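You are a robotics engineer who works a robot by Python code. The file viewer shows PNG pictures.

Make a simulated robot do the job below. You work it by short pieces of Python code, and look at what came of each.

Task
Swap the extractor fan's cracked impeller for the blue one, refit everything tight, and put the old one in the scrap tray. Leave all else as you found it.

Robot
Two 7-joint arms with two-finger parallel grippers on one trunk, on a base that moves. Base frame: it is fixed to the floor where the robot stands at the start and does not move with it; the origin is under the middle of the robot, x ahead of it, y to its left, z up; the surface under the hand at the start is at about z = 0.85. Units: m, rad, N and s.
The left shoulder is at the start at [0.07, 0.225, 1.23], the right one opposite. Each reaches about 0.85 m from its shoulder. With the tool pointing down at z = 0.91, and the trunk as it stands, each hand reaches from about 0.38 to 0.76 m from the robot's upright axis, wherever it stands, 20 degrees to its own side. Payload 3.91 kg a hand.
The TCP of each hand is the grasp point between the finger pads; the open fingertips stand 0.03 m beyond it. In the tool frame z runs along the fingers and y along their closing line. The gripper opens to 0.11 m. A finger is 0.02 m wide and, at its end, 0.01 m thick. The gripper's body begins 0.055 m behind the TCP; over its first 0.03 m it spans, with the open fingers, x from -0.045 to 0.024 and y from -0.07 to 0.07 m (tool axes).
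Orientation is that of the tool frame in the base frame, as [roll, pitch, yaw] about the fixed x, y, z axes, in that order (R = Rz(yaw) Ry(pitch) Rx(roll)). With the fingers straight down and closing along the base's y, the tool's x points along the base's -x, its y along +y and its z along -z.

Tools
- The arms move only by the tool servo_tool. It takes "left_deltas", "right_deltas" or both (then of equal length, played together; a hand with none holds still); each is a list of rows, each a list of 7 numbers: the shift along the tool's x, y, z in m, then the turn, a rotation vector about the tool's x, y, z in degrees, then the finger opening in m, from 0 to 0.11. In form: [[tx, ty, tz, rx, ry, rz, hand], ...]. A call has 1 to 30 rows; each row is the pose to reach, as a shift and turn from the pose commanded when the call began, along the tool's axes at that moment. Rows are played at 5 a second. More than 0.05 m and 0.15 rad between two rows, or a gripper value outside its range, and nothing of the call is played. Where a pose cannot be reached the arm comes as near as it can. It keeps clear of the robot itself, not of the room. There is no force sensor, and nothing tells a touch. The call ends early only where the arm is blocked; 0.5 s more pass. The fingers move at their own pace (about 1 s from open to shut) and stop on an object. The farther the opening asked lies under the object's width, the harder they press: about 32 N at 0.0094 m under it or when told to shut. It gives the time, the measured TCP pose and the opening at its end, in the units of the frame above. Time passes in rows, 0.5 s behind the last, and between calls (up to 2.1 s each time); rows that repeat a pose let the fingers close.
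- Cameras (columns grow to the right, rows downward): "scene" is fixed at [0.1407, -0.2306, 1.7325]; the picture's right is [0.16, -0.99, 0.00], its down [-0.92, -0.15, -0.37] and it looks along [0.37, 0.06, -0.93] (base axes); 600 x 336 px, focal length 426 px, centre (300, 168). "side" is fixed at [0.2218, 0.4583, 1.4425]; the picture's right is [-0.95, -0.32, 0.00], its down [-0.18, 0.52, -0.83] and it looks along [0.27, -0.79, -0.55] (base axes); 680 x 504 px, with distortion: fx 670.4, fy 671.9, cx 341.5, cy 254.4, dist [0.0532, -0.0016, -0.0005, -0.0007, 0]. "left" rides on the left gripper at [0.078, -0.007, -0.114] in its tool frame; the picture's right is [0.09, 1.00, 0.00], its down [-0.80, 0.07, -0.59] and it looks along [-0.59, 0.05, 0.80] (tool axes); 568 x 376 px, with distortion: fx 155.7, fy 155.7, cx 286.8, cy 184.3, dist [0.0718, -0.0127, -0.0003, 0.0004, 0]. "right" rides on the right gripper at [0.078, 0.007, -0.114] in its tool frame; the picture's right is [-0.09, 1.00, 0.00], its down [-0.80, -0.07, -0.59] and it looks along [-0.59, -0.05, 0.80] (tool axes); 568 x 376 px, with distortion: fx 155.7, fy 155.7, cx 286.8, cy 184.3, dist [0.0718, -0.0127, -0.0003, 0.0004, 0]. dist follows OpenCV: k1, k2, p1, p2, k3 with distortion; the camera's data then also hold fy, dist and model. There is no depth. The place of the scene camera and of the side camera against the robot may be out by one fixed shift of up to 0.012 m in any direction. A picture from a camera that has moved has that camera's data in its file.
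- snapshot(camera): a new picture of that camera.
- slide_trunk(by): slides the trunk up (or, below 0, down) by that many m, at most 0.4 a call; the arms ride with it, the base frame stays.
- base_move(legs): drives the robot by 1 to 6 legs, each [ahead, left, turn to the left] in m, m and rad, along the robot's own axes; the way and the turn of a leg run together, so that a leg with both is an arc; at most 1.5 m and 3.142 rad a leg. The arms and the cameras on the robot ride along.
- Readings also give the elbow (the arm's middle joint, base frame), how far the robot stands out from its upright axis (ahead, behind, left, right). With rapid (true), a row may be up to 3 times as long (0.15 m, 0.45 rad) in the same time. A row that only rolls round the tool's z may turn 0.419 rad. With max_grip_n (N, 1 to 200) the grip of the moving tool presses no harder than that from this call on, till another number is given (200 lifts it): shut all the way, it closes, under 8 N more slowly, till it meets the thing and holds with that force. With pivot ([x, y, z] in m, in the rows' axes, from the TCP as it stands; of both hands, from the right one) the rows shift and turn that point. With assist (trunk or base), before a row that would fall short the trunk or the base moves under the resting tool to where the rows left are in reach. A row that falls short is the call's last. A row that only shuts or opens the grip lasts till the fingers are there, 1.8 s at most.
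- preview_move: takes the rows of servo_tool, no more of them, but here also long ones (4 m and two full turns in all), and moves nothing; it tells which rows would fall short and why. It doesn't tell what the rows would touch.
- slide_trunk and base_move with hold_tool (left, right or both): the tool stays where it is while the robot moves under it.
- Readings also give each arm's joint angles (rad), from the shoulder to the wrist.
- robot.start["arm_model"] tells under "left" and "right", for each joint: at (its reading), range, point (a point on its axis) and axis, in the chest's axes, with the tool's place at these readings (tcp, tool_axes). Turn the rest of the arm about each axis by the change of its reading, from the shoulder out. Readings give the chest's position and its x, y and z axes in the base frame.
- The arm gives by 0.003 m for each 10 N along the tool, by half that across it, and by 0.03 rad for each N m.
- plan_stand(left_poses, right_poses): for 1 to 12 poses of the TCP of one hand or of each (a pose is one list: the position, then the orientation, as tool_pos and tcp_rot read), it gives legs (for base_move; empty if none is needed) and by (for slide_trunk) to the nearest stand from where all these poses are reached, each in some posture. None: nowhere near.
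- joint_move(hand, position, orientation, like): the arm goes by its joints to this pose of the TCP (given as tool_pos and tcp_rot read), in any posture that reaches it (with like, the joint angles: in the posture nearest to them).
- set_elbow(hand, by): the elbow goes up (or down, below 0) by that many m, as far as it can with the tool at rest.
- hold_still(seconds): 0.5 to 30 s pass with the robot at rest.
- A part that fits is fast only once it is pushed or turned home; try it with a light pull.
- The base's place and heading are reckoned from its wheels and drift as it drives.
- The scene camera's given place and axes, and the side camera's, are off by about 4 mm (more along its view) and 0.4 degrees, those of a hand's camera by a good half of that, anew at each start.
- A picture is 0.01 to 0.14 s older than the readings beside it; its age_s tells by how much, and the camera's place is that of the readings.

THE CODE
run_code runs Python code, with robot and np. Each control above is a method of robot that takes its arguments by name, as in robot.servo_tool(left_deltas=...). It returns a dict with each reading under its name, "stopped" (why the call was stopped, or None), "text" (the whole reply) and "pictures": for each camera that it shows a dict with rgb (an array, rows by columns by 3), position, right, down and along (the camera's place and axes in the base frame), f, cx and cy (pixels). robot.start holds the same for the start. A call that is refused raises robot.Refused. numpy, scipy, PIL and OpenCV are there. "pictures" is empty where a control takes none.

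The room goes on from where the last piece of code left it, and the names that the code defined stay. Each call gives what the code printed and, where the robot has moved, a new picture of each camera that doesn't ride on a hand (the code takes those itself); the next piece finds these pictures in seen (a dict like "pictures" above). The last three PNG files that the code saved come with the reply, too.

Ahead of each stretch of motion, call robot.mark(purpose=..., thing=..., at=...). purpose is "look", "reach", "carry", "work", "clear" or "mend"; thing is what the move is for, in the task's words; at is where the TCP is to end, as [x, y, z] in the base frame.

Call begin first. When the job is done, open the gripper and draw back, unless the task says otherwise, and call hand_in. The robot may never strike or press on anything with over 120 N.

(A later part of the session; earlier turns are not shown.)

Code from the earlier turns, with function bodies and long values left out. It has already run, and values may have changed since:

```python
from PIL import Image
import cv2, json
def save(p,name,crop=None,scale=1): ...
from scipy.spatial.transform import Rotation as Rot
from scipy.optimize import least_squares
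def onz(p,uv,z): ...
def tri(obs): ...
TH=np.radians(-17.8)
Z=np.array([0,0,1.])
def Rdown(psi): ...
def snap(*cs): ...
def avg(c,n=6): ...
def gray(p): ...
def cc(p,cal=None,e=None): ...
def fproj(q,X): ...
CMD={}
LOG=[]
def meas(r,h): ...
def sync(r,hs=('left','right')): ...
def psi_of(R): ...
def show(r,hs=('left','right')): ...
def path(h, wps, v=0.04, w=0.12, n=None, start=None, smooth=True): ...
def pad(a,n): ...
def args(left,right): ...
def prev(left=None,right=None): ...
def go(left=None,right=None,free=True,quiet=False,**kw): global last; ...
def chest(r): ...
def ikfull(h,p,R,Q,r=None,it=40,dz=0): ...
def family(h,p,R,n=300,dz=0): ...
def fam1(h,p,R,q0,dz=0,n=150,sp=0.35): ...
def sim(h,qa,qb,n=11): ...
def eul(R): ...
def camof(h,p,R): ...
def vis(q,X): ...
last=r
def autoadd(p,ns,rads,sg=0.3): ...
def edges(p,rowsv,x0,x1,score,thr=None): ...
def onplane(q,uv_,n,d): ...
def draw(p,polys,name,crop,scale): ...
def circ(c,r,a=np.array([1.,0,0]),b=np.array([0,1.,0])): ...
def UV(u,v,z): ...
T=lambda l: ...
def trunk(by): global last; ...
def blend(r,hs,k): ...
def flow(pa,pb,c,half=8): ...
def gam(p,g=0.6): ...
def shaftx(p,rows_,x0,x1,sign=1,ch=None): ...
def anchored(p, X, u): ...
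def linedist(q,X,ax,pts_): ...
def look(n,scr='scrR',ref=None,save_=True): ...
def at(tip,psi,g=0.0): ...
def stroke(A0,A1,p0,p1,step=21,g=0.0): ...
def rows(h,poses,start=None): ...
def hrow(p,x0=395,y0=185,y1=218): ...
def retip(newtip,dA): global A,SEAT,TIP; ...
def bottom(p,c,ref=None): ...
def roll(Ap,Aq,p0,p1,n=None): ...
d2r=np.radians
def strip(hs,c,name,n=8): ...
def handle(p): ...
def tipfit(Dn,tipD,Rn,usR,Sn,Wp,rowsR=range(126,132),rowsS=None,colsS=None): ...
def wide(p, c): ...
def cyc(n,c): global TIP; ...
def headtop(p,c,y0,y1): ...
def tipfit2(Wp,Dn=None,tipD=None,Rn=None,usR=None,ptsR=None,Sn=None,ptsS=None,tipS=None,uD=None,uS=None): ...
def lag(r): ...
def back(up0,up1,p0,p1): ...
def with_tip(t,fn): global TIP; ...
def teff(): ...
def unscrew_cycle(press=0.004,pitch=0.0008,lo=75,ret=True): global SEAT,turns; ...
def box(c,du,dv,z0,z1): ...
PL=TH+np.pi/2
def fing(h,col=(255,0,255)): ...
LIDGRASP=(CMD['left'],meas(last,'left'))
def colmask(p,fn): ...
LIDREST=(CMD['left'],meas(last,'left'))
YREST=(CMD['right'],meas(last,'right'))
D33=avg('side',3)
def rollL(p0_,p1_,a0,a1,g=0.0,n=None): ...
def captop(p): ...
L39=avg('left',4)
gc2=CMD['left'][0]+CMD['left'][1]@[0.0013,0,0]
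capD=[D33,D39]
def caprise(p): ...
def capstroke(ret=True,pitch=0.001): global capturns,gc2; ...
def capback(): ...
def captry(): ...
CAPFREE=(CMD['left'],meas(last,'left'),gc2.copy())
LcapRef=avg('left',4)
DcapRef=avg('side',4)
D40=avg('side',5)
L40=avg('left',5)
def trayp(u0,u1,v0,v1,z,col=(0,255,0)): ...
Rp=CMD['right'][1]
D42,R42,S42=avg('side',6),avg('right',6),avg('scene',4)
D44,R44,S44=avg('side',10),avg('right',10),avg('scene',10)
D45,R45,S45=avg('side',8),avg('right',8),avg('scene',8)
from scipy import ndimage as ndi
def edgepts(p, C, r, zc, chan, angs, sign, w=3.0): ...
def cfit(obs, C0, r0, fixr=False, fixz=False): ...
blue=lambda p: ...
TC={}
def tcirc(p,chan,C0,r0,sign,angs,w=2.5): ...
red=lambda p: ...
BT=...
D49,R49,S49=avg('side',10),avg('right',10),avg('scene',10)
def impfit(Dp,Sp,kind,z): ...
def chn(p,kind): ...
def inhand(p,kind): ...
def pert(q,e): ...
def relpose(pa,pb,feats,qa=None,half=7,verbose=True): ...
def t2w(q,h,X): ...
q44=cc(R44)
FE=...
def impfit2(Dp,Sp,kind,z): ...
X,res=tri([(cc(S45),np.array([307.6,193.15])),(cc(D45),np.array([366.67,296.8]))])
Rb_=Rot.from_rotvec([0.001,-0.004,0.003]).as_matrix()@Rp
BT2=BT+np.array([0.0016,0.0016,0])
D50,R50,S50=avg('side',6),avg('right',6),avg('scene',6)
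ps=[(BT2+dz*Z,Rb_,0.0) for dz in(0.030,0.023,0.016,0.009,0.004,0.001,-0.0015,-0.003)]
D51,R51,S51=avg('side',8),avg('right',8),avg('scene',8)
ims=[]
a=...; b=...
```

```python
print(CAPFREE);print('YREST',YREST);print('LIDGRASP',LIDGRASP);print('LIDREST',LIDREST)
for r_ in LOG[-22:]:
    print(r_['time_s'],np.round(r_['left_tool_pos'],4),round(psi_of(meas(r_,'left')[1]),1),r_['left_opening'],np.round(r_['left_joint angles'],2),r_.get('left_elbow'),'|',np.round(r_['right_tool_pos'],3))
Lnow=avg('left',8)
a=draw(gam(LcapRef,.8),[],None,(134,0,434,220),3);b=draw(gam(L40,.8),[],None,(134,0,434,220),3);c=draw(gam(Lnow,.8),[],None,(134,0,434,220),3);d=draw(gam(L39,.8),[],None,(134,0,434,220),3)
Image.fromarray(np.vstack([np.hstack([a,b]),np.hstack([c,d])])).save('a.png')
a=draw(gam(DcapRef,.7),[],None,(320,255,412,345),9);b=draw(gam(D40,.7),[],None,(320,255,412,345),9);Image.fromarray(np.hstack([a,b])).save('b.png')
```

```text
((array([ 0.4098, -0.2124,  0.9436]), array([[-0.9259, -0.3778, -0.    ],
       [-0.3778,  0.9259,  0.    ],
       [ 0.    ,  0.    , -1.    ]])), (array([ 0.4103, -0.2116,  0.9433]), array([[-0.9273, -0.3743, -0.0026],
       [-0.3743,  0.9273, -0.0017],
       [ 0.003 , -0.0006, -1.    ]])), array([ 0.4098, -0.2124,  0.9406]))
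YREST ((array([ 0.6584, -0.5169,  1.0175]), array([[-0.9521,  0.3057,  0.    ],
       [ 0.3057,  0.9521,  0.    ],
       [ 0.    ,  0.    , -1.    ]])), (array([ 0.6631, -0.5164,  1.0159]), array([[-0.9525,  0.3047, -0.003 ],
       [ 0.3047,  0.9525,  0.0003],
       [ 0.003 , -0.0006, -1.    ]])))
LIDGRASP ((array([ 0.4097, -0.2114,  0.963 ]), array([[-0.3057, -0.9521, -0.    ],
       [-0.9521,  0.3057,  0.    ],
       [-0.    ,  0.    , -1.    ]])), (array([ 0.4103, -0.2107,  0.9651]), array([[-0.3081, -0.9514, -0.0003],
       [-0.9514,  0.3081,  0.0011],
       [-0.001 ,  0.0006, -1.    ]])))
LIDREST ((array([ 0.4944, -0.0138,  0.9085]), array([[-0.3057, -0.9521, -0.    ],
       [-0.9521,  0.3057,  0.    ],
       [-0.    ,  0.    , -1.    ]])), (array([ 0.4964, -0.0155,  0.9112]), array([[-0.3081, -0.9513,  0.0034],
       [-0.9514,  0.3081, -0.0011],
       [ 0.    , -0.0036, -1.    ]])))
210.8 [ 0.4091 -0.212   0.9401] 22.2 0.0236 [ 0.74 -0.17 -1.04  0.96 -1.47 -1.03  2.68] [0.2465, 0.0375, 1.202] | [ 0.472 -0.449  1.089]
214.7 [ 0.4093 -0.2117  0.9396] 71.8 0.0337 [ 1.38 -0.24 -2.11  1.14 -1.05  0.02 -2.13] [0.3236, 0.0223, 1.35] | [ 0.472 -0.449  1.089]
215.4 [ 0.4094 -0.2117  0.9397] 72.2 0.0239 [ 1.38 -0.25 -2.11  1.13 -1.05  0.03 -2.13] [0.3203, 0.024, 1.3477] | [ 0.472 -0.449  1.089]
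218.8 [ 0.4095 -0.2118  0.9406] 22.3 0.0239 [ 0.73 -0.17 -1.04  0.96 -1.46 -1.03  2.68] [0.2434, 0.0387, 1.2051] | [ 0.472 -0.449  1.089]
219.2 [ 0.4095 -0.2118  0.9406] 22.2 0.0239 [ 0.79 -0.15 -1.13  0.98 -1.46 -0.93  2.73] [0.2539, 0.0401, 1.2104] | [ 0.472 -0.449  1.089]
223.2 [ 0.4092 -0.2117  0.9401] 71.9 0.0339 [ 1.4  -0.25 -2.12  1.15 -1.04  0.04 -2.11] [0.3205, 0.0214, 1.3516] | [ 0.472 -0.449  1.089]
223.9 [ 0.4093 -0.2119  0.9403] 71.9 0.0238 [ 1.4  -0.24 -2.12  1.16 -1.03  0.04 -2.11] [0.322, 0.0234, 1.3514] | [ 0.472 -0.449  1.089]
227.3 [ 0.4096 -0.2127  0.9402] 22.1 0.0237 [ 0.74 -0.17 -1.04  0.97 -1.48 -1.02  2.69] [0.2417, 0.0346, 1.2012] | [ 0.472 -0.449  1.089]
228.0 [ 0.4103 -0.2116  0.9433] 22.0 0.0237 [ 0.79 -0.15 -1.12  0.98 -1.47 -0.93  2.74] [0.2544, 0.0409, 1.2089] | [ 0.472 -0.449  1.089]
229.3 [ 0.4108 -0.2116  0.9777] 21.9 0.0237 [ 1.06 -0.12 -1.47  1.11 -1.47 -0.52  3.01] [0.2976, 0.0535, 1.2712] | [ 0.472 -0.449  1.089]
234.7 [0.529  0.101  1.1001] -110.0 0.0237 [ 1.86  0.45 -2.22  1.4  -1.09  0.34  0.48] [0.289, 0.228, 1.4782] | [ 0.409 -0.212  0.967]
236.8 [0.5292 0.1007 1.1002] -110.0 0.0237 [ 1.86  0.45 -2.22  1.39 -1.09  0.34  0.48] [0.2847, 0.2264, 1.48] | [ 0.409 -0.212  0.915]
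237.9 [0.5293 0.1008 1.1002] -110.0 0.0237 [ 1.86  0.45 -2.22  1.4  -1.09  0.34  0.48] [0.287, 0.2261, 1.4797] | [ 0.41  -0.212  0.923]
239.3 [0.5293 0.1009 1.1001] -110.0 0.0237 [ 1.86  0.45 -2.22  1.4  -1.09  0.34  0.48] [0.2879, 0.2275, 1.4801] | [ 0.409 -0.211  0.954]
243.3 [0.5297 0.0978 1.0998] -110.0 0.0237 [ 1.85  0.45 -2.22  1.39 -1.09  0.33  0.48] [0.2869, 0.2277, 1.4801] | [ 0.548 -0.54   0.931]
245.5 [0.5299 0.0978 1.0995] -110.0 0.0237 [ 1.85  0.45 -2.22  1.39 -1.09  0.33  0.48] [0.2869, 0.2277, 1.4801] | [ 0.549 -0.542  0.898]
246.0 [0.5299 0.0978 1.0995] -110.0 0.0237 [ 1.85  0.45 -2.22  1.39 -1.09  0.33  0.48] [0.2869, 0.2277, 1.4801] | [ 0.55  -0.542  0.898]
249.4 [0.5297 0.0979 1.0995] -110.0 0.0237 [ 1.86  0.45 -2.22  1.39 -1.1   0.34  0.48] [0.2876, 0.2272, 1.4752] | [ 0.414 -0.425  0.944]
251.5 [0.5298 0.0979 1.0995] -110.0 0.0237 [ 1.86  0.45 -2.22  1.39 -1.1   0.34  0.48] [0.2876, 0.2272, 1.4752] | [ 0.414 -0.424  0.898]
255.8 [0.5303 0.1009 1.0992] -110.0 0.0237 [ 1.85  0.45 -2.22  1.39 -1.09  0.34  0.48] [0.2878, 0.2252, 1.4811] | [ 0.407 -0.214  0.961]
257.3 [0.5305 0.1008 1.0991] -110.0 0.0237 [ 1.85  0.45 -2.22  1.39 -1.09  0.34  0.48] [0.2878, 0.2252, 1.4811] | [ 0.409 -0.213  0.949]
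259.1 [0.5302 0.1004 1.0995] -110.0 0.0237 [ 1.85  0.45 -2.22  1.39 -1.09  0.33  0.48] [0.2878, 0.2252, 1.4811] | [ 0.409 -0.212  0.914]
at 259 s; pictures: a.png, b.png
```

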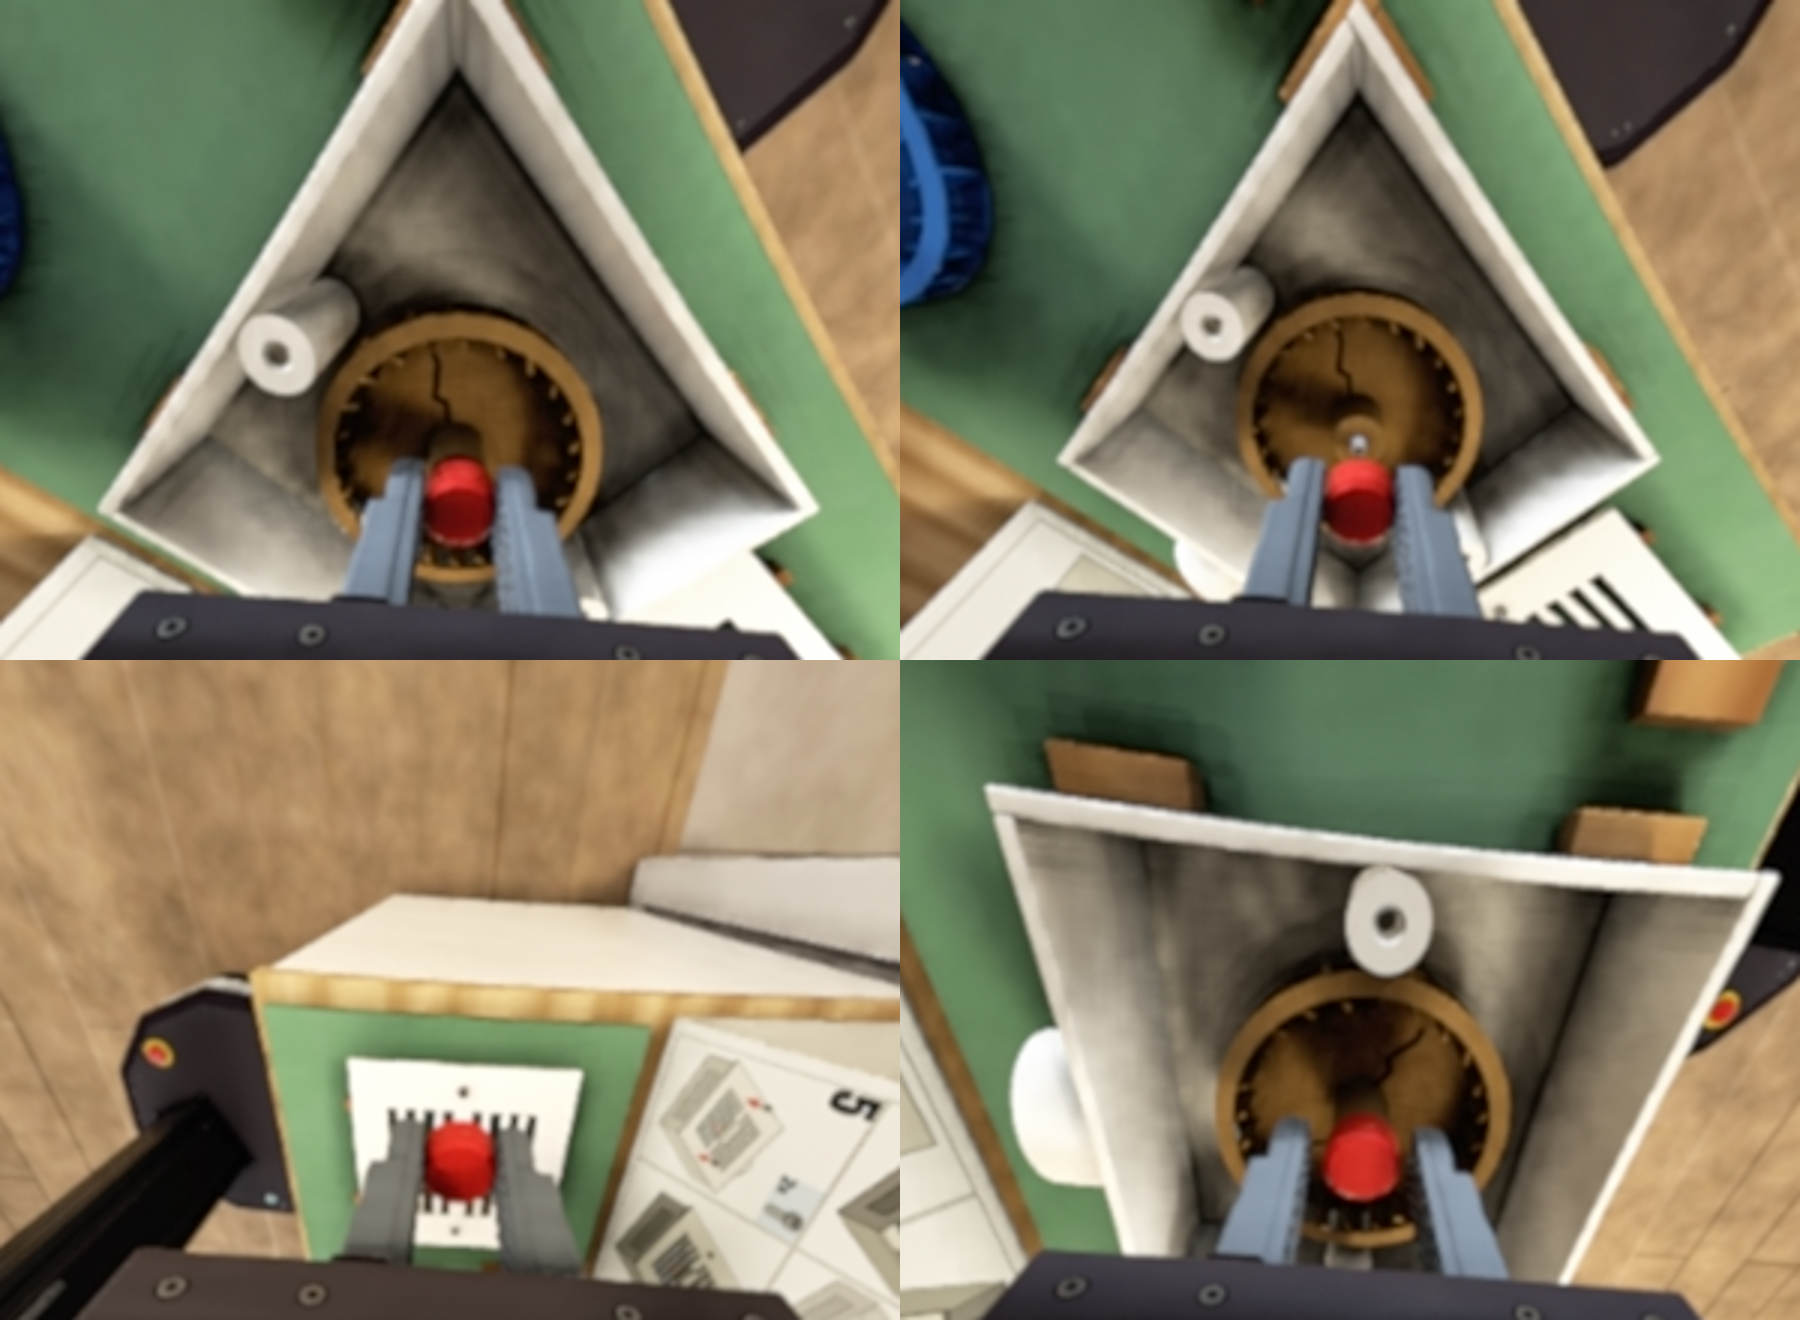

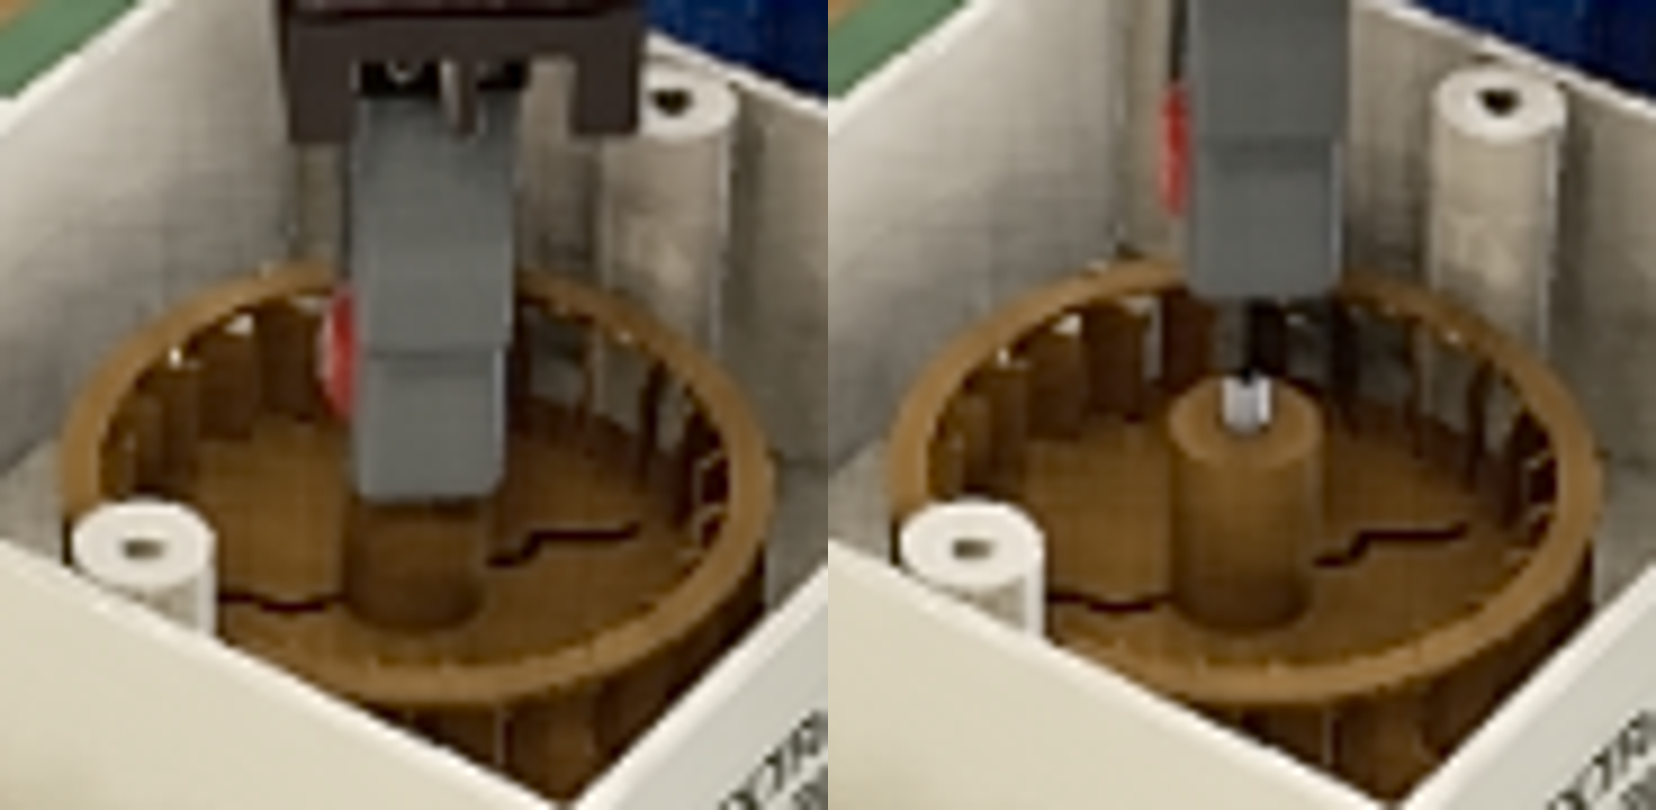

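```python
robot.mark(purpose='clear',thing='blue impeller',at=[0.472,-0.449,1.089])
go(right=[(BT2-0.0005*Z,Rb_,0.0),(BT2-0.0005*Z,Rb_,0.036)],free=False,quiet=True)
RW=np.array([0.472,-0.449,1.089])
pr=[(BT2+0.006*Z,Rb_,0.038)]+path('right',[(BT2+0.06*Z,Rb_,0.045),(np.array([0.425,-0.29,1.04]),Rdown(d2r(12)),0.05),(RW,Rdown(TH),0.05)],v=0.035,start=(BT2+0.006*Z,Rb_))
pr=[(p,R,max(g,0.038)) for p,R,g in pr]
CH=np.array([0.4098,-0.2124,0.9515]);Rc_=Rdown(PL+d2r(310))
pl_=path('left',[(np.array([0.47,-0.04,1.07]),Rdown(d2r(305)),0.0),(CH+[0.004,0.02,0.05],Rdown(d2r(368)),0.0),(CH+0.025*Z,Rc_,0.0)],v=0.035,w=0.135)
pl_+=[(CH+dz*Z,Rc_,0.0) for dz in(0.013,0.004,0.0)]
print(len(pr),len(pl_));
for i in range(len(pl_)):print(i,np.linalg.norm(pl_[i][0]-pr[min(i,len(pr)-1)][0]).round(3),end='; ')
pv=prev(pl_,pr)
if 'every row is in reach' in pv['text']:
    robot.mark(purpose='carry',thing='red cap',at=gc2.tolist())
    r=go(pl_,pr,free=False)
    D52,L52,S52=avg('side',8),avg('left',8),avg('scene',6)
    a=draw(gam(L52,.8),[],None,(134,0,434,220),3);b=draw(gam(D52,.7),[],None,(320,255,412,345),9)
    Image.fromarray(np.hstack([a,b[:660]])).save('a.png')
```

```text
12 22
0 0.367; 1 0.338; 2 0.303; 3 0.296; 4 0.292; 5 0.292; 6 0.299; 7 0.309; 8 0.321; 9 0.335; 10 0.343; 11 0.338; 12 0.323; 13 0.308; 14 0.293; 15 0.28; 16 0.273; 17 0.27; 18 0.269; 19 0.274; 20 0.279; 21 0.281; every row is in reach
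left err mm [-0.1  0.8  0.9] rot mrad [-1.3  1.6 -1.9]
right err mm [ 0.4  0.6 -1.7] rot mrad [ 2.4  2.4 -2.9]
left [ 0.4097 -0.2116  0.9524] psi 22.1 z [-0.0016 -0.0013 -1.    ] open 0.0237 q [ 1.04 -0.13 -1.54  1.06 -1.38 -0.5   2.96]
right [ 0.4724 -0.4484  1.0873] psi -18.0 z [-0.0024  0.0024 -1.    ] open 0.0498 q [ 1.68  1.16 -1.9   1.79 -1.33 -0.01  2.62]
t 265.6 chest [-0.0051, -0.1535, 1.4136]
at 266 s; pictures: scene, side, a.png
```

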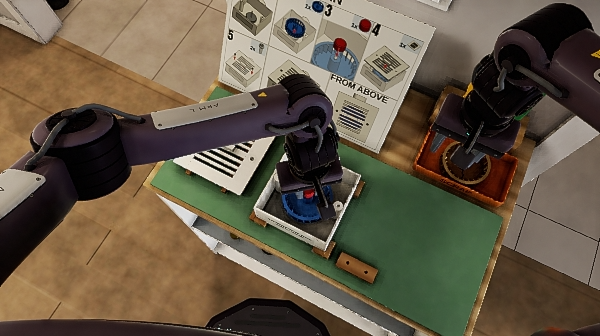

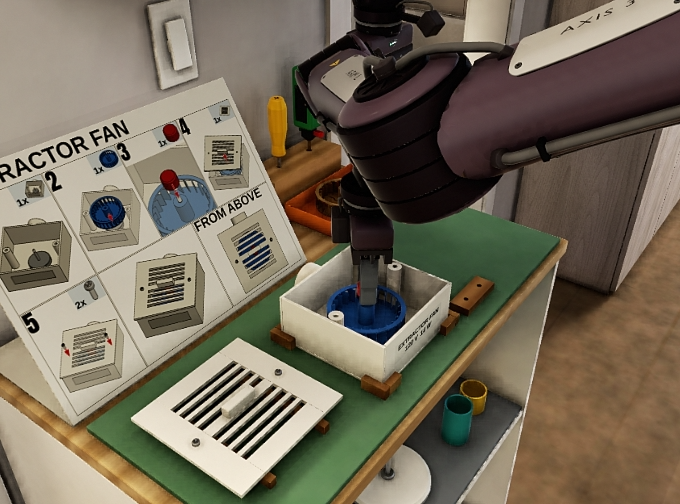

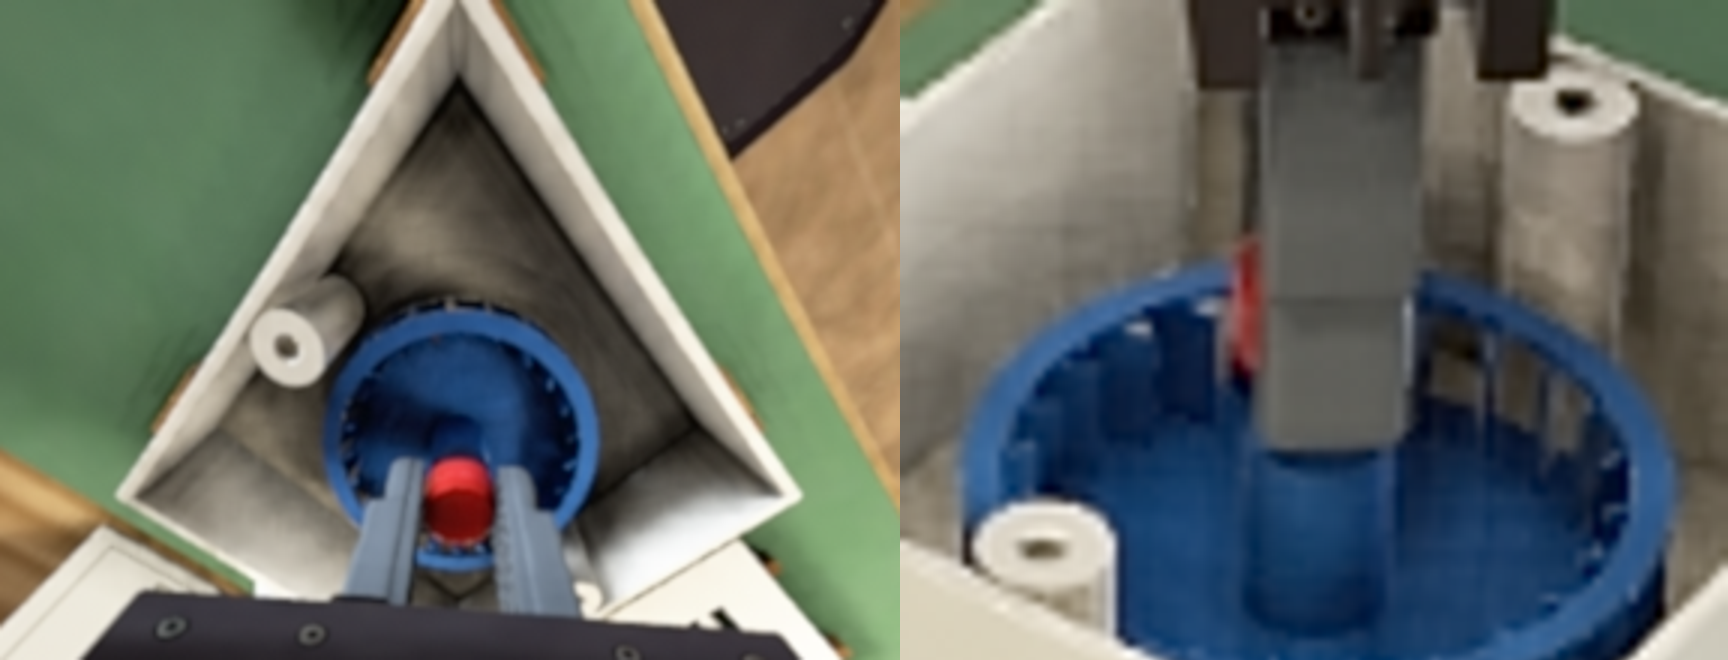

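```python
qref=cc(LcapRef)
save(gam(LcapRef,.8),'a.png',None,2.5)
FL=[(226,117,.9265),(171,169,.927),(403,169,.927),(286,26,.858),(243,92,.885),(367,145,.858),(203,146,.858),(258,20,.868),(314,18,.868),(165,181,.86),(392,189,.866),(382,48,0.1),(416,9,0.1)]
q52=relpose(LcapRef,L52,FL)
a,Ra=t2w(qref,'left',[0.0,0.0,0.031]);b,Rb=t2w(q52,'left',[0.0,0.0,0.031])
print(a,b,((b-a)*1000).round(2),(Rot.from_matrix(Rb@Ra.T).as_rotvec()*1000).round(1))
def capc(p):
    f=p['f32'];m=(f[:,:,0]-2.2*f[:,:,1])>15;m[:140]=0;m[195:]=0;m[:,:270]=0;m[:,305:]=0;yy,xx=np.nonzero(m);return xx.mean().round(2),yy.mean().round(2),m.sum()
print([capc(p) for p in(LcapRef,L40,Lnow,L52)])
print('housing',[flow(DcapRef,D52,c,6) for c in((336,316),(283,297),(445,285),(384,345))])
def fedge(p,r0,r1):
    g=gray(p)[r0:r1,350:390].mean(0);d=np.gradient(g);return g.round(0)
print(fedge(DcapRef,272,282));print(fedge(D52,266,276))
```

```text
13 res [0.32 0.1  0.18 0.19 0.32 0.26 0.28 0.8  2.75 0.09 0.11 3.22 0.8 ]
[ 0.4079 -0.2097  0.9108] [ 0.4077 -0.21    0.9195] [-0.19 -0.28  8.72] [-1.1 -0.4  0.9]
[(np.float64(286.9), np.float64(166.63), np.int64(591)), (np.float64(286.79), np.float64(165.97), np.int64(536)), (np.float64(286.99), np.float64(166.8), np.int64(522)), (np.float64(286.75), np.float64(165.93), np.int64(551))]
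housing [(array([0.1 , 0.02], dtype=float32), 0.985), (array([ 0.26, -0.  ], dtype=float32), 0.987), (array([0.1 , 0.17], dtype=float32), 0.96), (array([0.16, 0.11], dtype=float32), 0.996)]
[66. 55. 50. 39. 47. 51. 53. 45. 26. 50. 55. 57. 59. 60. 62. 61. 60. 60. 60. 60. 58. 57. 56. 55. 54. 55. 50. 44. 48. 48. 44. 48. 48. 44. 37. 30. 44.
 68. 64. 66.]
[ 86.  71.  64.  45.  51.  58.  62.  58.  30.  21.  57.  47.  51.  50.  50.  50.  50.  50.  50.  50.  50.  50.  49.  46.  45.  44.  43.  42.  66.
  77.  72.  74.  75.  73.  64.  62.  57.  92. 103. 108.]
at 266 s; pictures: a.png
```

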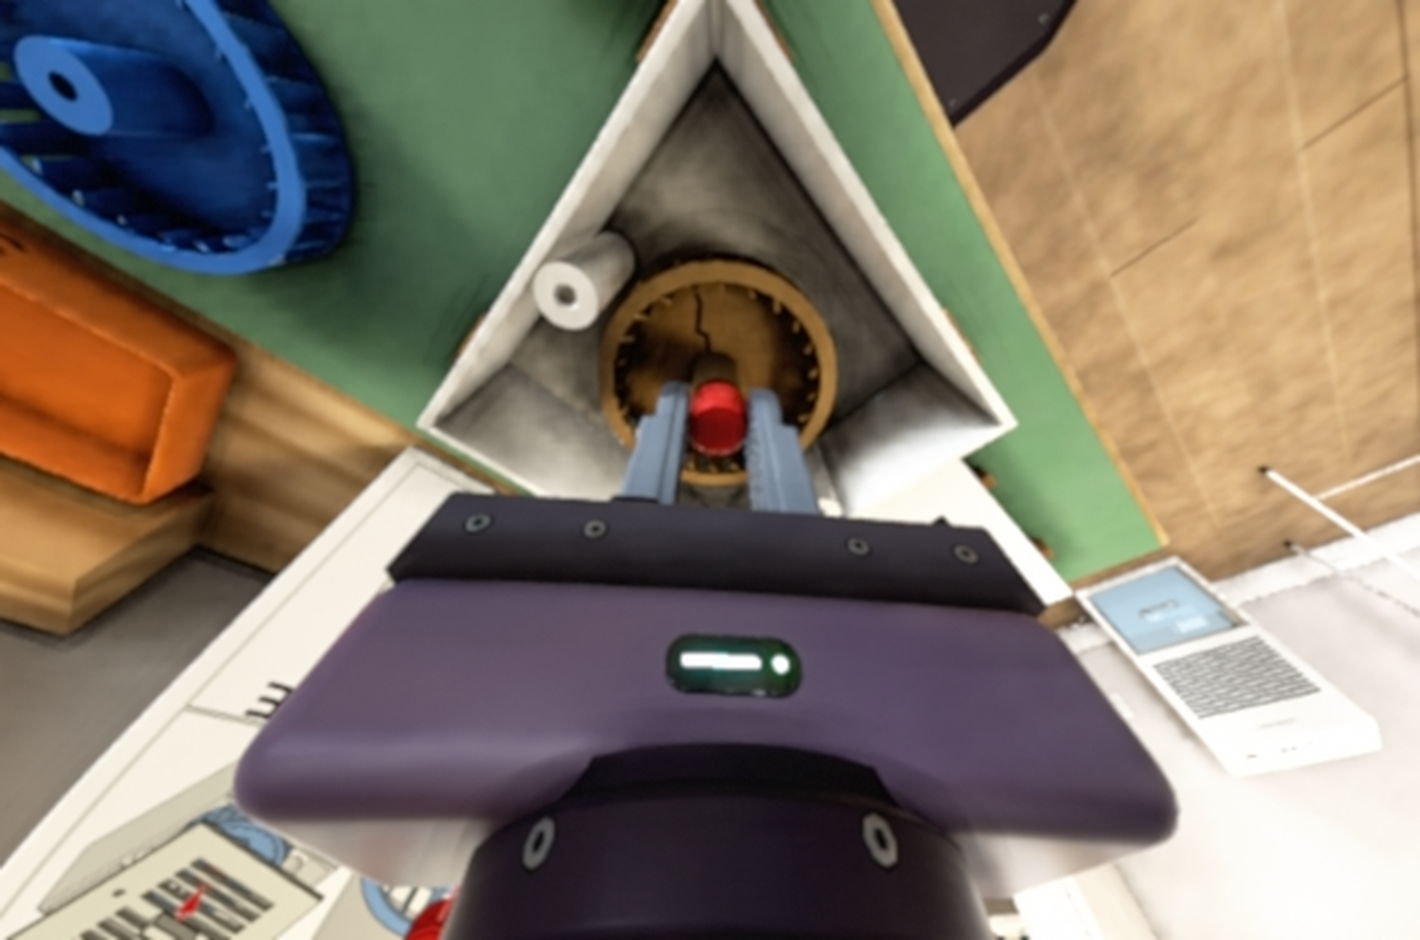

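```python
gk=np.array([0.4100,-0.2121,0.9385])
robot.mark(purpose='carry',thing='red cap',at=gk.tolist())
r=go(left=[(np.r_[gk[:2],z],Rc_,0.0) for z in(0.949,0.946,0.943,0.9405,0.9385)],free=False)
L53=avg('left',6);D53=avg('side',4)
q53=relpose(LcapRef,L53,FL);b,Rb=t2w(q53,'left',[0.0,0.0,0.031]);dd=(b-a)*1000;print(dd.round(2),capc(L53))
if dd[2]<-2.0:
    robot.mark(purpose='work',thing='red cap',at=gk.tolist())
    e=gk-0.0008*310/360*Z
    r=go(left=rollL(gk,e,PL+d2r(310),PL),free=False);gk=e;capturns=310/360
    L54=avg('left',6);D54=avg('side',6);print(capc(L54))
    print('housing',[flow(D52,D54,c,6) for c in((336,316),(283,297),(445,285),(384,345))])
    a_=draw(gam(L54,.8),[],None,(134,0,434,220),3);b_=draw(gam(D54,.7),[],None,(320,265,412,345),9)
    Image.fromarray(np.hstack([a_,b_[:660]])).save('a.png')
```

```text
left err mm [-1.4 -0.1  1.8] rot mrad [-1.3  1.6 -5.9]
left [ 0.4086 -0.2122  0.9403] psi 21.9 z [-0.0016 -0.0013 -1.    ] open 0.0237 q [ 1.03 -0.13 -1.55  1.03 -1.34 -0.51  2.94]
t 266.7 chest [-0.0051, -0.1543, 1.4138]
13 res [0.18 0.03 0.02 0.25 0.2  0.08 0.06 0.77 0.52 0.16 0.75 0.25 0.39]
[-0.26 -0.54 -2.62] (np.float64(286.9), np.float64(166.85), np.int64(529))
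left err mm [-1.9 -0.3  0.3] rot mrad [ 2.  -0.2 -4.5]
left [ 0.4081 -0.2124  0.9381] psi 71.9 z [ 0.0002  0.002  -1.    ] open 0.0237 q [ 1.38 -0.24 -2.12  1.14 -1.04  0.02 -2.12]
t 269.9 chest [-0.0047, -0.1541, 1.4141]
(np.float64(287.26), np.float64(168.32), np.int64(610))
housing [(array([0.16, 0.05], dtype=float32), 0.98), (array([0.11, 0.15], dtype=float32), 0.992), (array([-0.12,  0.23], dtype=float32), 0.897), (array([0.21, 0.15], dtype=float32), 0.993)]
at 270 s; pictures: scene, side, a.png
```

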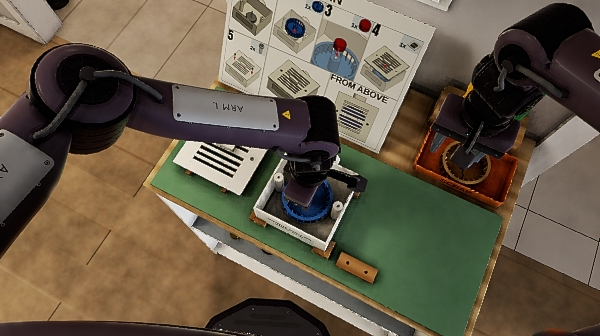

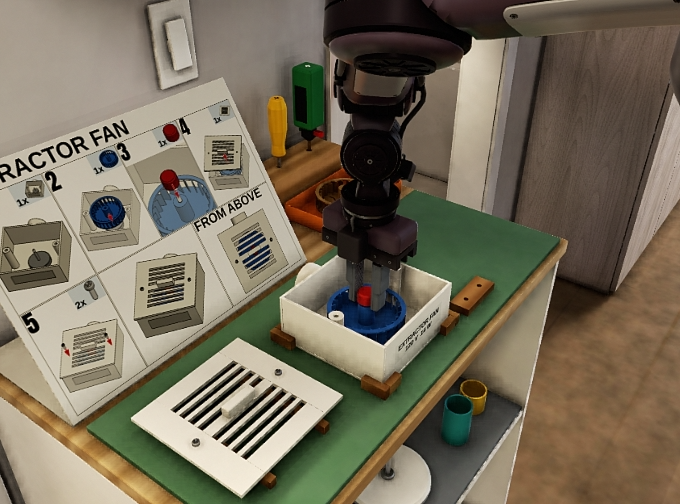

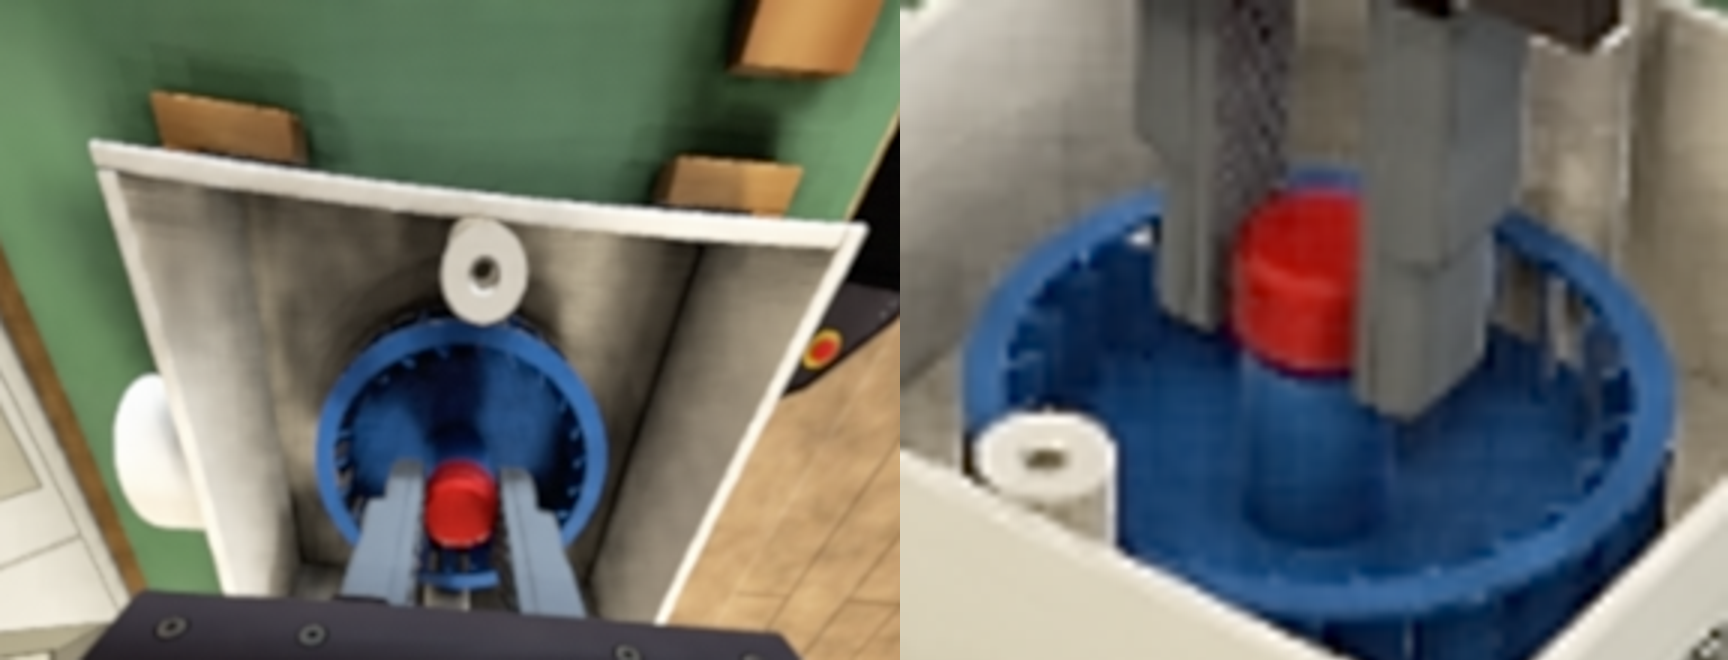

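```python
def captop2(p):
    im=p['f32'];s_=(im[:,:,0]-1.6*im[:,:,1]-0.0*im[:,:,2])[275:315,364:369].mean(1);s_=np.clip(s_,-10,None);t=s_.max()*0.45;ii=np.where(s_>t)[0];a,b=ii.min(),ii.max()
    return round(275+a+.5-(s_[a]-t)/(s_[a]-s_[a-1]),2),round(275+b+.5+(s_[b]-t)/(s_[b]-s_[b+1]),2)
print('seated',captop(D33),captop2(D33),'now',caprise(D54),captop2(D54))
print([caprise(p)[2] for p in capD])
def caplag(r):
    pm,Rm=meas(r,'left');return ((pm-CMD['left'][0])*1000).round(1),(Rot.from_matrix(Rm@CMD['left'][1].T).as_rotvec()*1000).round(1),r['left_opening']
def capon(deg=310,back=True):
    global gk,capturns
    if back:
        R0=CMD['left'][1];a0=d2r((psi_of(R0)-60)%360+60);gk=gk
        go(left=[(gk,R0,0.034)]+rollL(gk,gk,a0,PL+d2r(310),g=0.034),free=False,quiet=True)
        go(left=[(gk,Rc_,0.0)],free=False,quiet=True)
    e=gk-0.0008*deg/360*Z
    ps=[(gk,Rdown(PL+d2r(307)),0.0)]+rollL(gk,e,PL+d2r(307),PL+d2r(310-deg));gk=e;capturns+=deg/360
    r=go(left=ps,free=False,quiet=True);Dn=avg('side',5);capD.append(Dn)
    print(round(capturns,2),caplag(r),caprise(Dn),captop2(Dn),r['time_s']);return r
gk=gk+np.array([0.0004,0,0.0005])
robot.mark(purpose='work',thing='red cap',at=gk.tolist())
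r=capon()
draw(gam(capD[-1],.7),[],'a.png',(320,265,412,345),9)
```

```text
seated (np.float64(288.07), np.float64(307.18)) (np.float64(287.92), np.float64(307.49)) now (array([-0.15,  0.22], dtype=float32), (np.float64(286.84), np.float64(305.32)), 2.74) (np.float64(286.71), np.float64(305.59))
[0.0, 1.09, 1.58, 2.13, 2.98]
1.72 (array([-0.9,  0.8,  1.4]), array([-0.5,  5. , -3.5]), 0.024) (array([-0.13,  0.23], dtype=float32), (np.float64(287.16), np.float64(305.77)), 2.16) (np.float64(287.0), np.float64(306.01)) 278.0
at 278 s; pictures: scene, side, a.png
```

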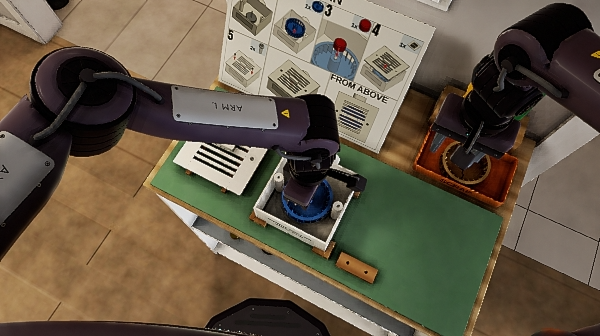

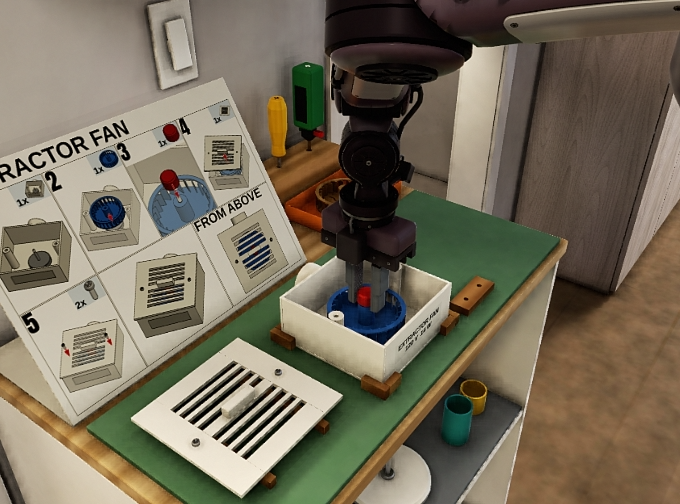

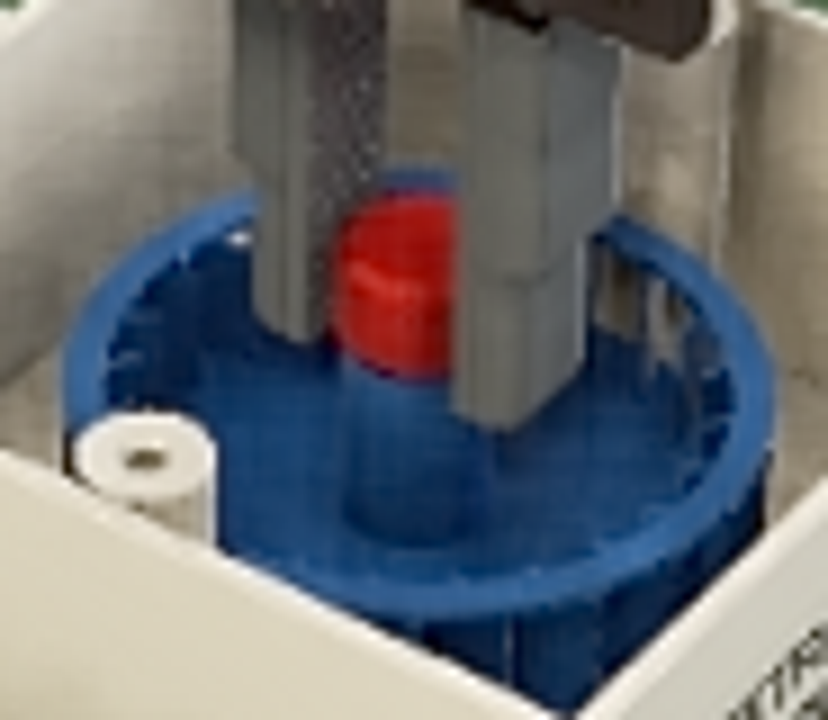

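```python
r=capon()
if caprise(capD[-1])[2]>1.1 and not r['stopped']: r=capon()
draw(gam(capD[-1],.7),[],'a.png',(320,265,412,345),9)
```

```text
2.58 (array([-1.3,  1.6,  0.8]), array([ 3. ,  2.8, -0.5]), 0.0239) (array([-0.19,  0.24], dtype=float32), (np.float64(287.69), np.float64(306.23)), 1.4) (np.float64(287.57), np.float64(306.53)) 286.0
3.44 (array([-0.8,  0.7, -0.3]), array([ 2.4,  4.1, -1.5]), 0.0237) (array([-0.2 ,  0.27], dtype=float32), (np.float64(288.26), np.float64(306.6)), 0.72) (np.float64(288.15), np.float64(306.82)) 294.0
at 294 s; pictures: scene, side, a.png
```

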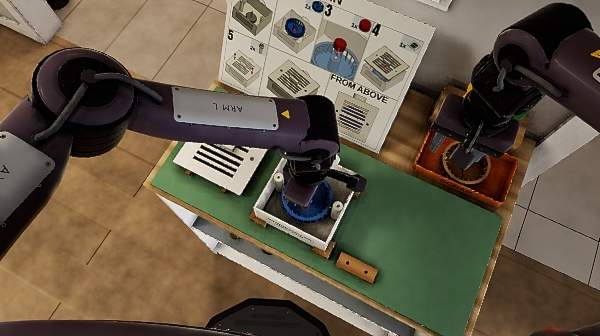

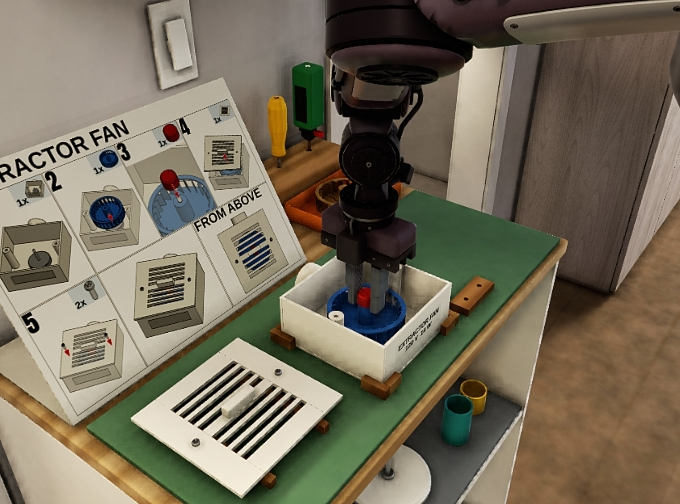

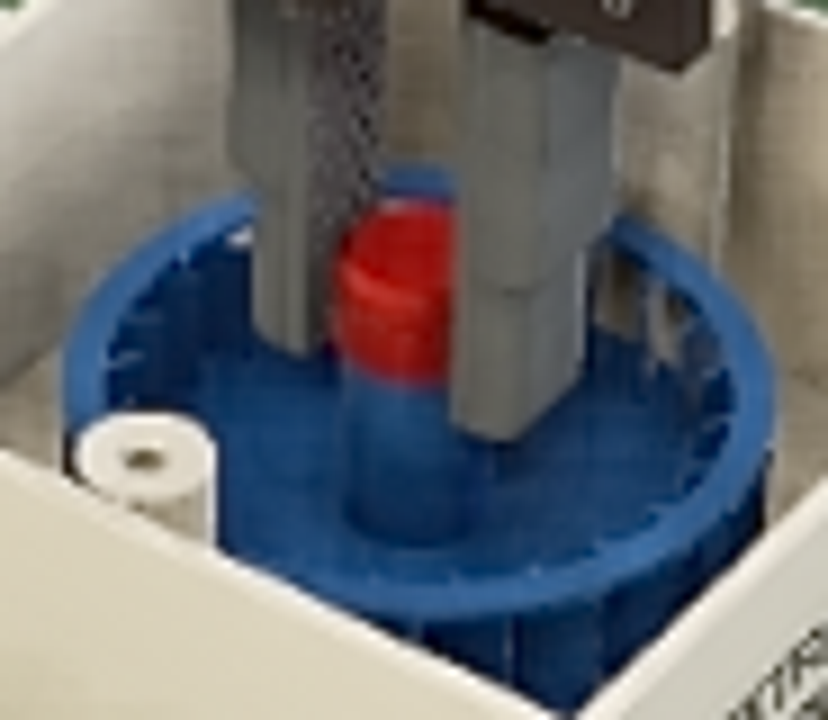

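```python
R0=CMD['left'][1]
go(left=[(gk,R0,0.034)]+rollL(gk,gk,PL,PL+d2r(310),g=0.034),free=False,quiet=True)
r=go(left=[(gk,Rc_,0.0)],free=False,quiet=True);print(caplag(r))
ang=310
def capseg(deg):
    global ang,gk,capturns
    e=gk-0.0008*deg/360*Z
    r=go(left=rollL(gk,e,PL+d2r(ang),PL+d2r(ang-deg)),free=False,quiet=True);gk=e;ang-=deg;capturns+=deg/360
    Dn=avg('side',3);capD.append(Dn);l=caplag(r)
    print(ang,round(capturns,2),l,[ (lambda f:None if f is None else f[0].round(2).tolist())(flow(D52,Dn,c,6)) for c in((283,297),(384,345))],r['time_s']);return l[1][2]
for deg in(100,70,70,70):
    l=capseg(deg)
    if l>7 or last['stopped']:break
draw(gam(capD[-1],.7),[],'a.png',(320,265,412,345),9)
```

```text
(array([-0.7, -0.4, -0.2]), array([1.5, 0.6, 1.1]), 0.0239)
210 3.72 (array([-1.4, -0.5,  1. ]), array([0.6, 1.8, 1.3]), 0.0239) [[0.2199999988079071, 0.2199999988079071], [0.4099999964237213, 0.20000000298023224]] 299.8
140 3.92 (array([-2.8, -0.7,  0.5]), array([-2.1,  4.6, -6. ]), 0.0239) [[0.20999999344348907, 0.20000000298023224], [0.36000001430511475, 0.1899999976158142]] 301.0
70 4.11 (array([ 0. , -0.5,  0.1]), array([-3. ,  8.6, 14.8]), 0.0235) [[0.14000000059604645, 0.07999999821186066], [0.1899999976158142, 0.10000000149011612]] 302.1
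at 302 s; pictures: scene, side, a.png
```

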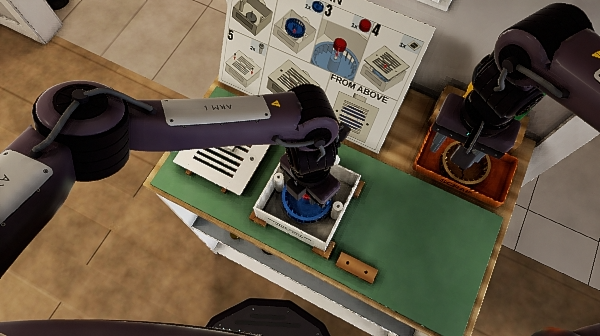

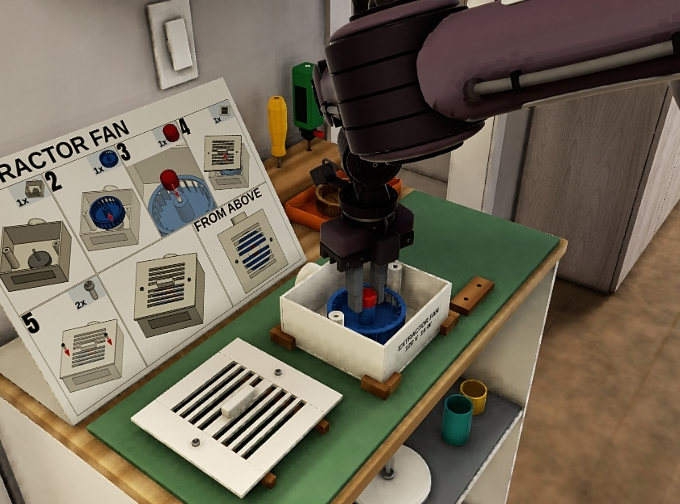

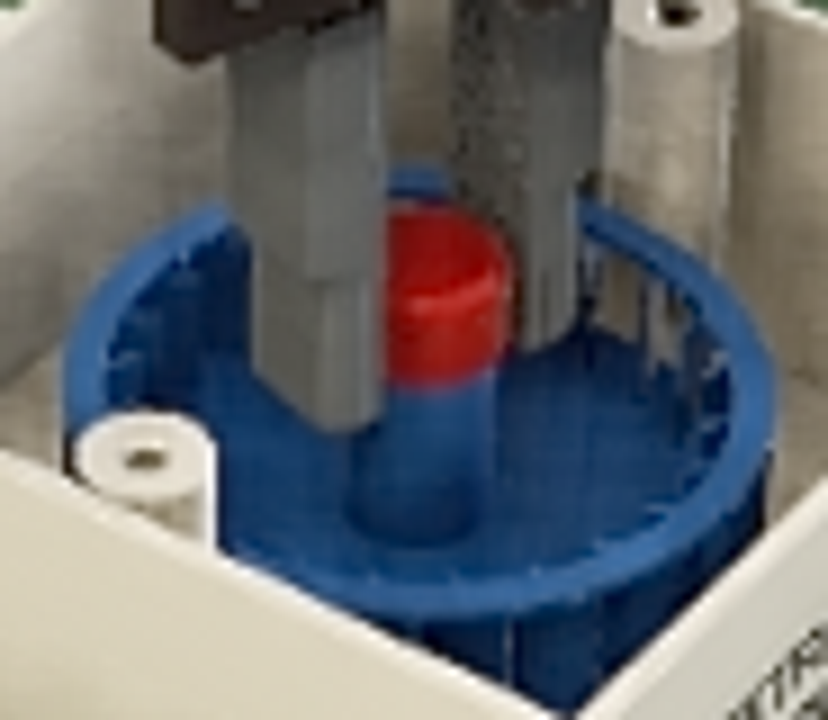

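```python
La,Da=avg('left',10),avg('side',10)
l=capseg(20)
Lb,Db=avg('left',10),avg('side',10)
ims=[np.hstack([draw(gam(Lp,.8),[],None,(268,147,306,189),16),draw(gam(Dp,.8),[],None,(350,280,388,322),16)]) for Lp,Dp in((La,Da),(Lb,Db))]
Image.fromarray(np.vstack(ims)).save('a.png')
print(captop2(Da),captop2(Db),caprise(Db))
for r_ in LOG[-60:]:
    if 160<r_['time_s']<205:print(r_['time_s'],np.round(r_['left_tool_pos'],4),round(psi_of(meas(r_,'left')[1]),2),r_['left_opening'])
```

```text
50 4.17 (array([-1.7, -0.5, -0.8]), array([-2.7,  6.1, 10.8]), 0.0238) [[0.12999999523162842, 0.07000000029802322], [0.20999999344348907, 0.10000000149011612]] 302.8
(np.float64(288.98), np.float64(307.29)) (np.float64(288.55), np.float64(307.32)) (array([-0.18,  0.26], dtype=float32), (np.float64(288.79), np.float64(307.14)), -0.12)
169.3 [ 0.4123 -0.2127  1.0023] 72.74 0.0332
170.8 [ 0.4107 -0.2113  0.9654] 72.05 0.0233
171.7 [ 0.4103 -0.2107  0.9651] 72.05 0.0113
173.1 [ 0.4105 -0.2107  0.9723] 72.05 0.0113
176.8 [ 0.4973 -0.0139  0.9241] 72.05 0.0113
178.8 [ 0.4951 -0.0136  0.9124] 72.05 0.0113
180.4 [ 0.4964 -0.0155  0.9112] 72.05 0.0279
184.4 [ 0.4116 -0.2118  0.9743] 72.05 0.0413
186.4 [ 0.4119 -0.2115  0.9368] 72.11 0.0344
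187.2 [ 0.4099 -0.2102  0.9363] 72.11 0.024
188.8 [ 0.4115 -0.2098  0.945 ] 72.0 0.024
189.9 [ 0.4108 -0.2098  0.9363] 72.11 0.024
191.4 [ 0.4099 -0.2107  0.9375] 112.16 0.024
194.3 [ 0.4098 -0.2111  0.9387] 22.49 0.024
198.6 [ 0.4088 -0.2097  0.939 ] 72.05 0.0341
199.3 [ 0.4087 -0.211   0.9377] 72.11 0.0238
202.8 [ 0.4098 -0.2112  0.9382] 22.49 0.0236
at 303 s; pictures: scene, side, a.png
```

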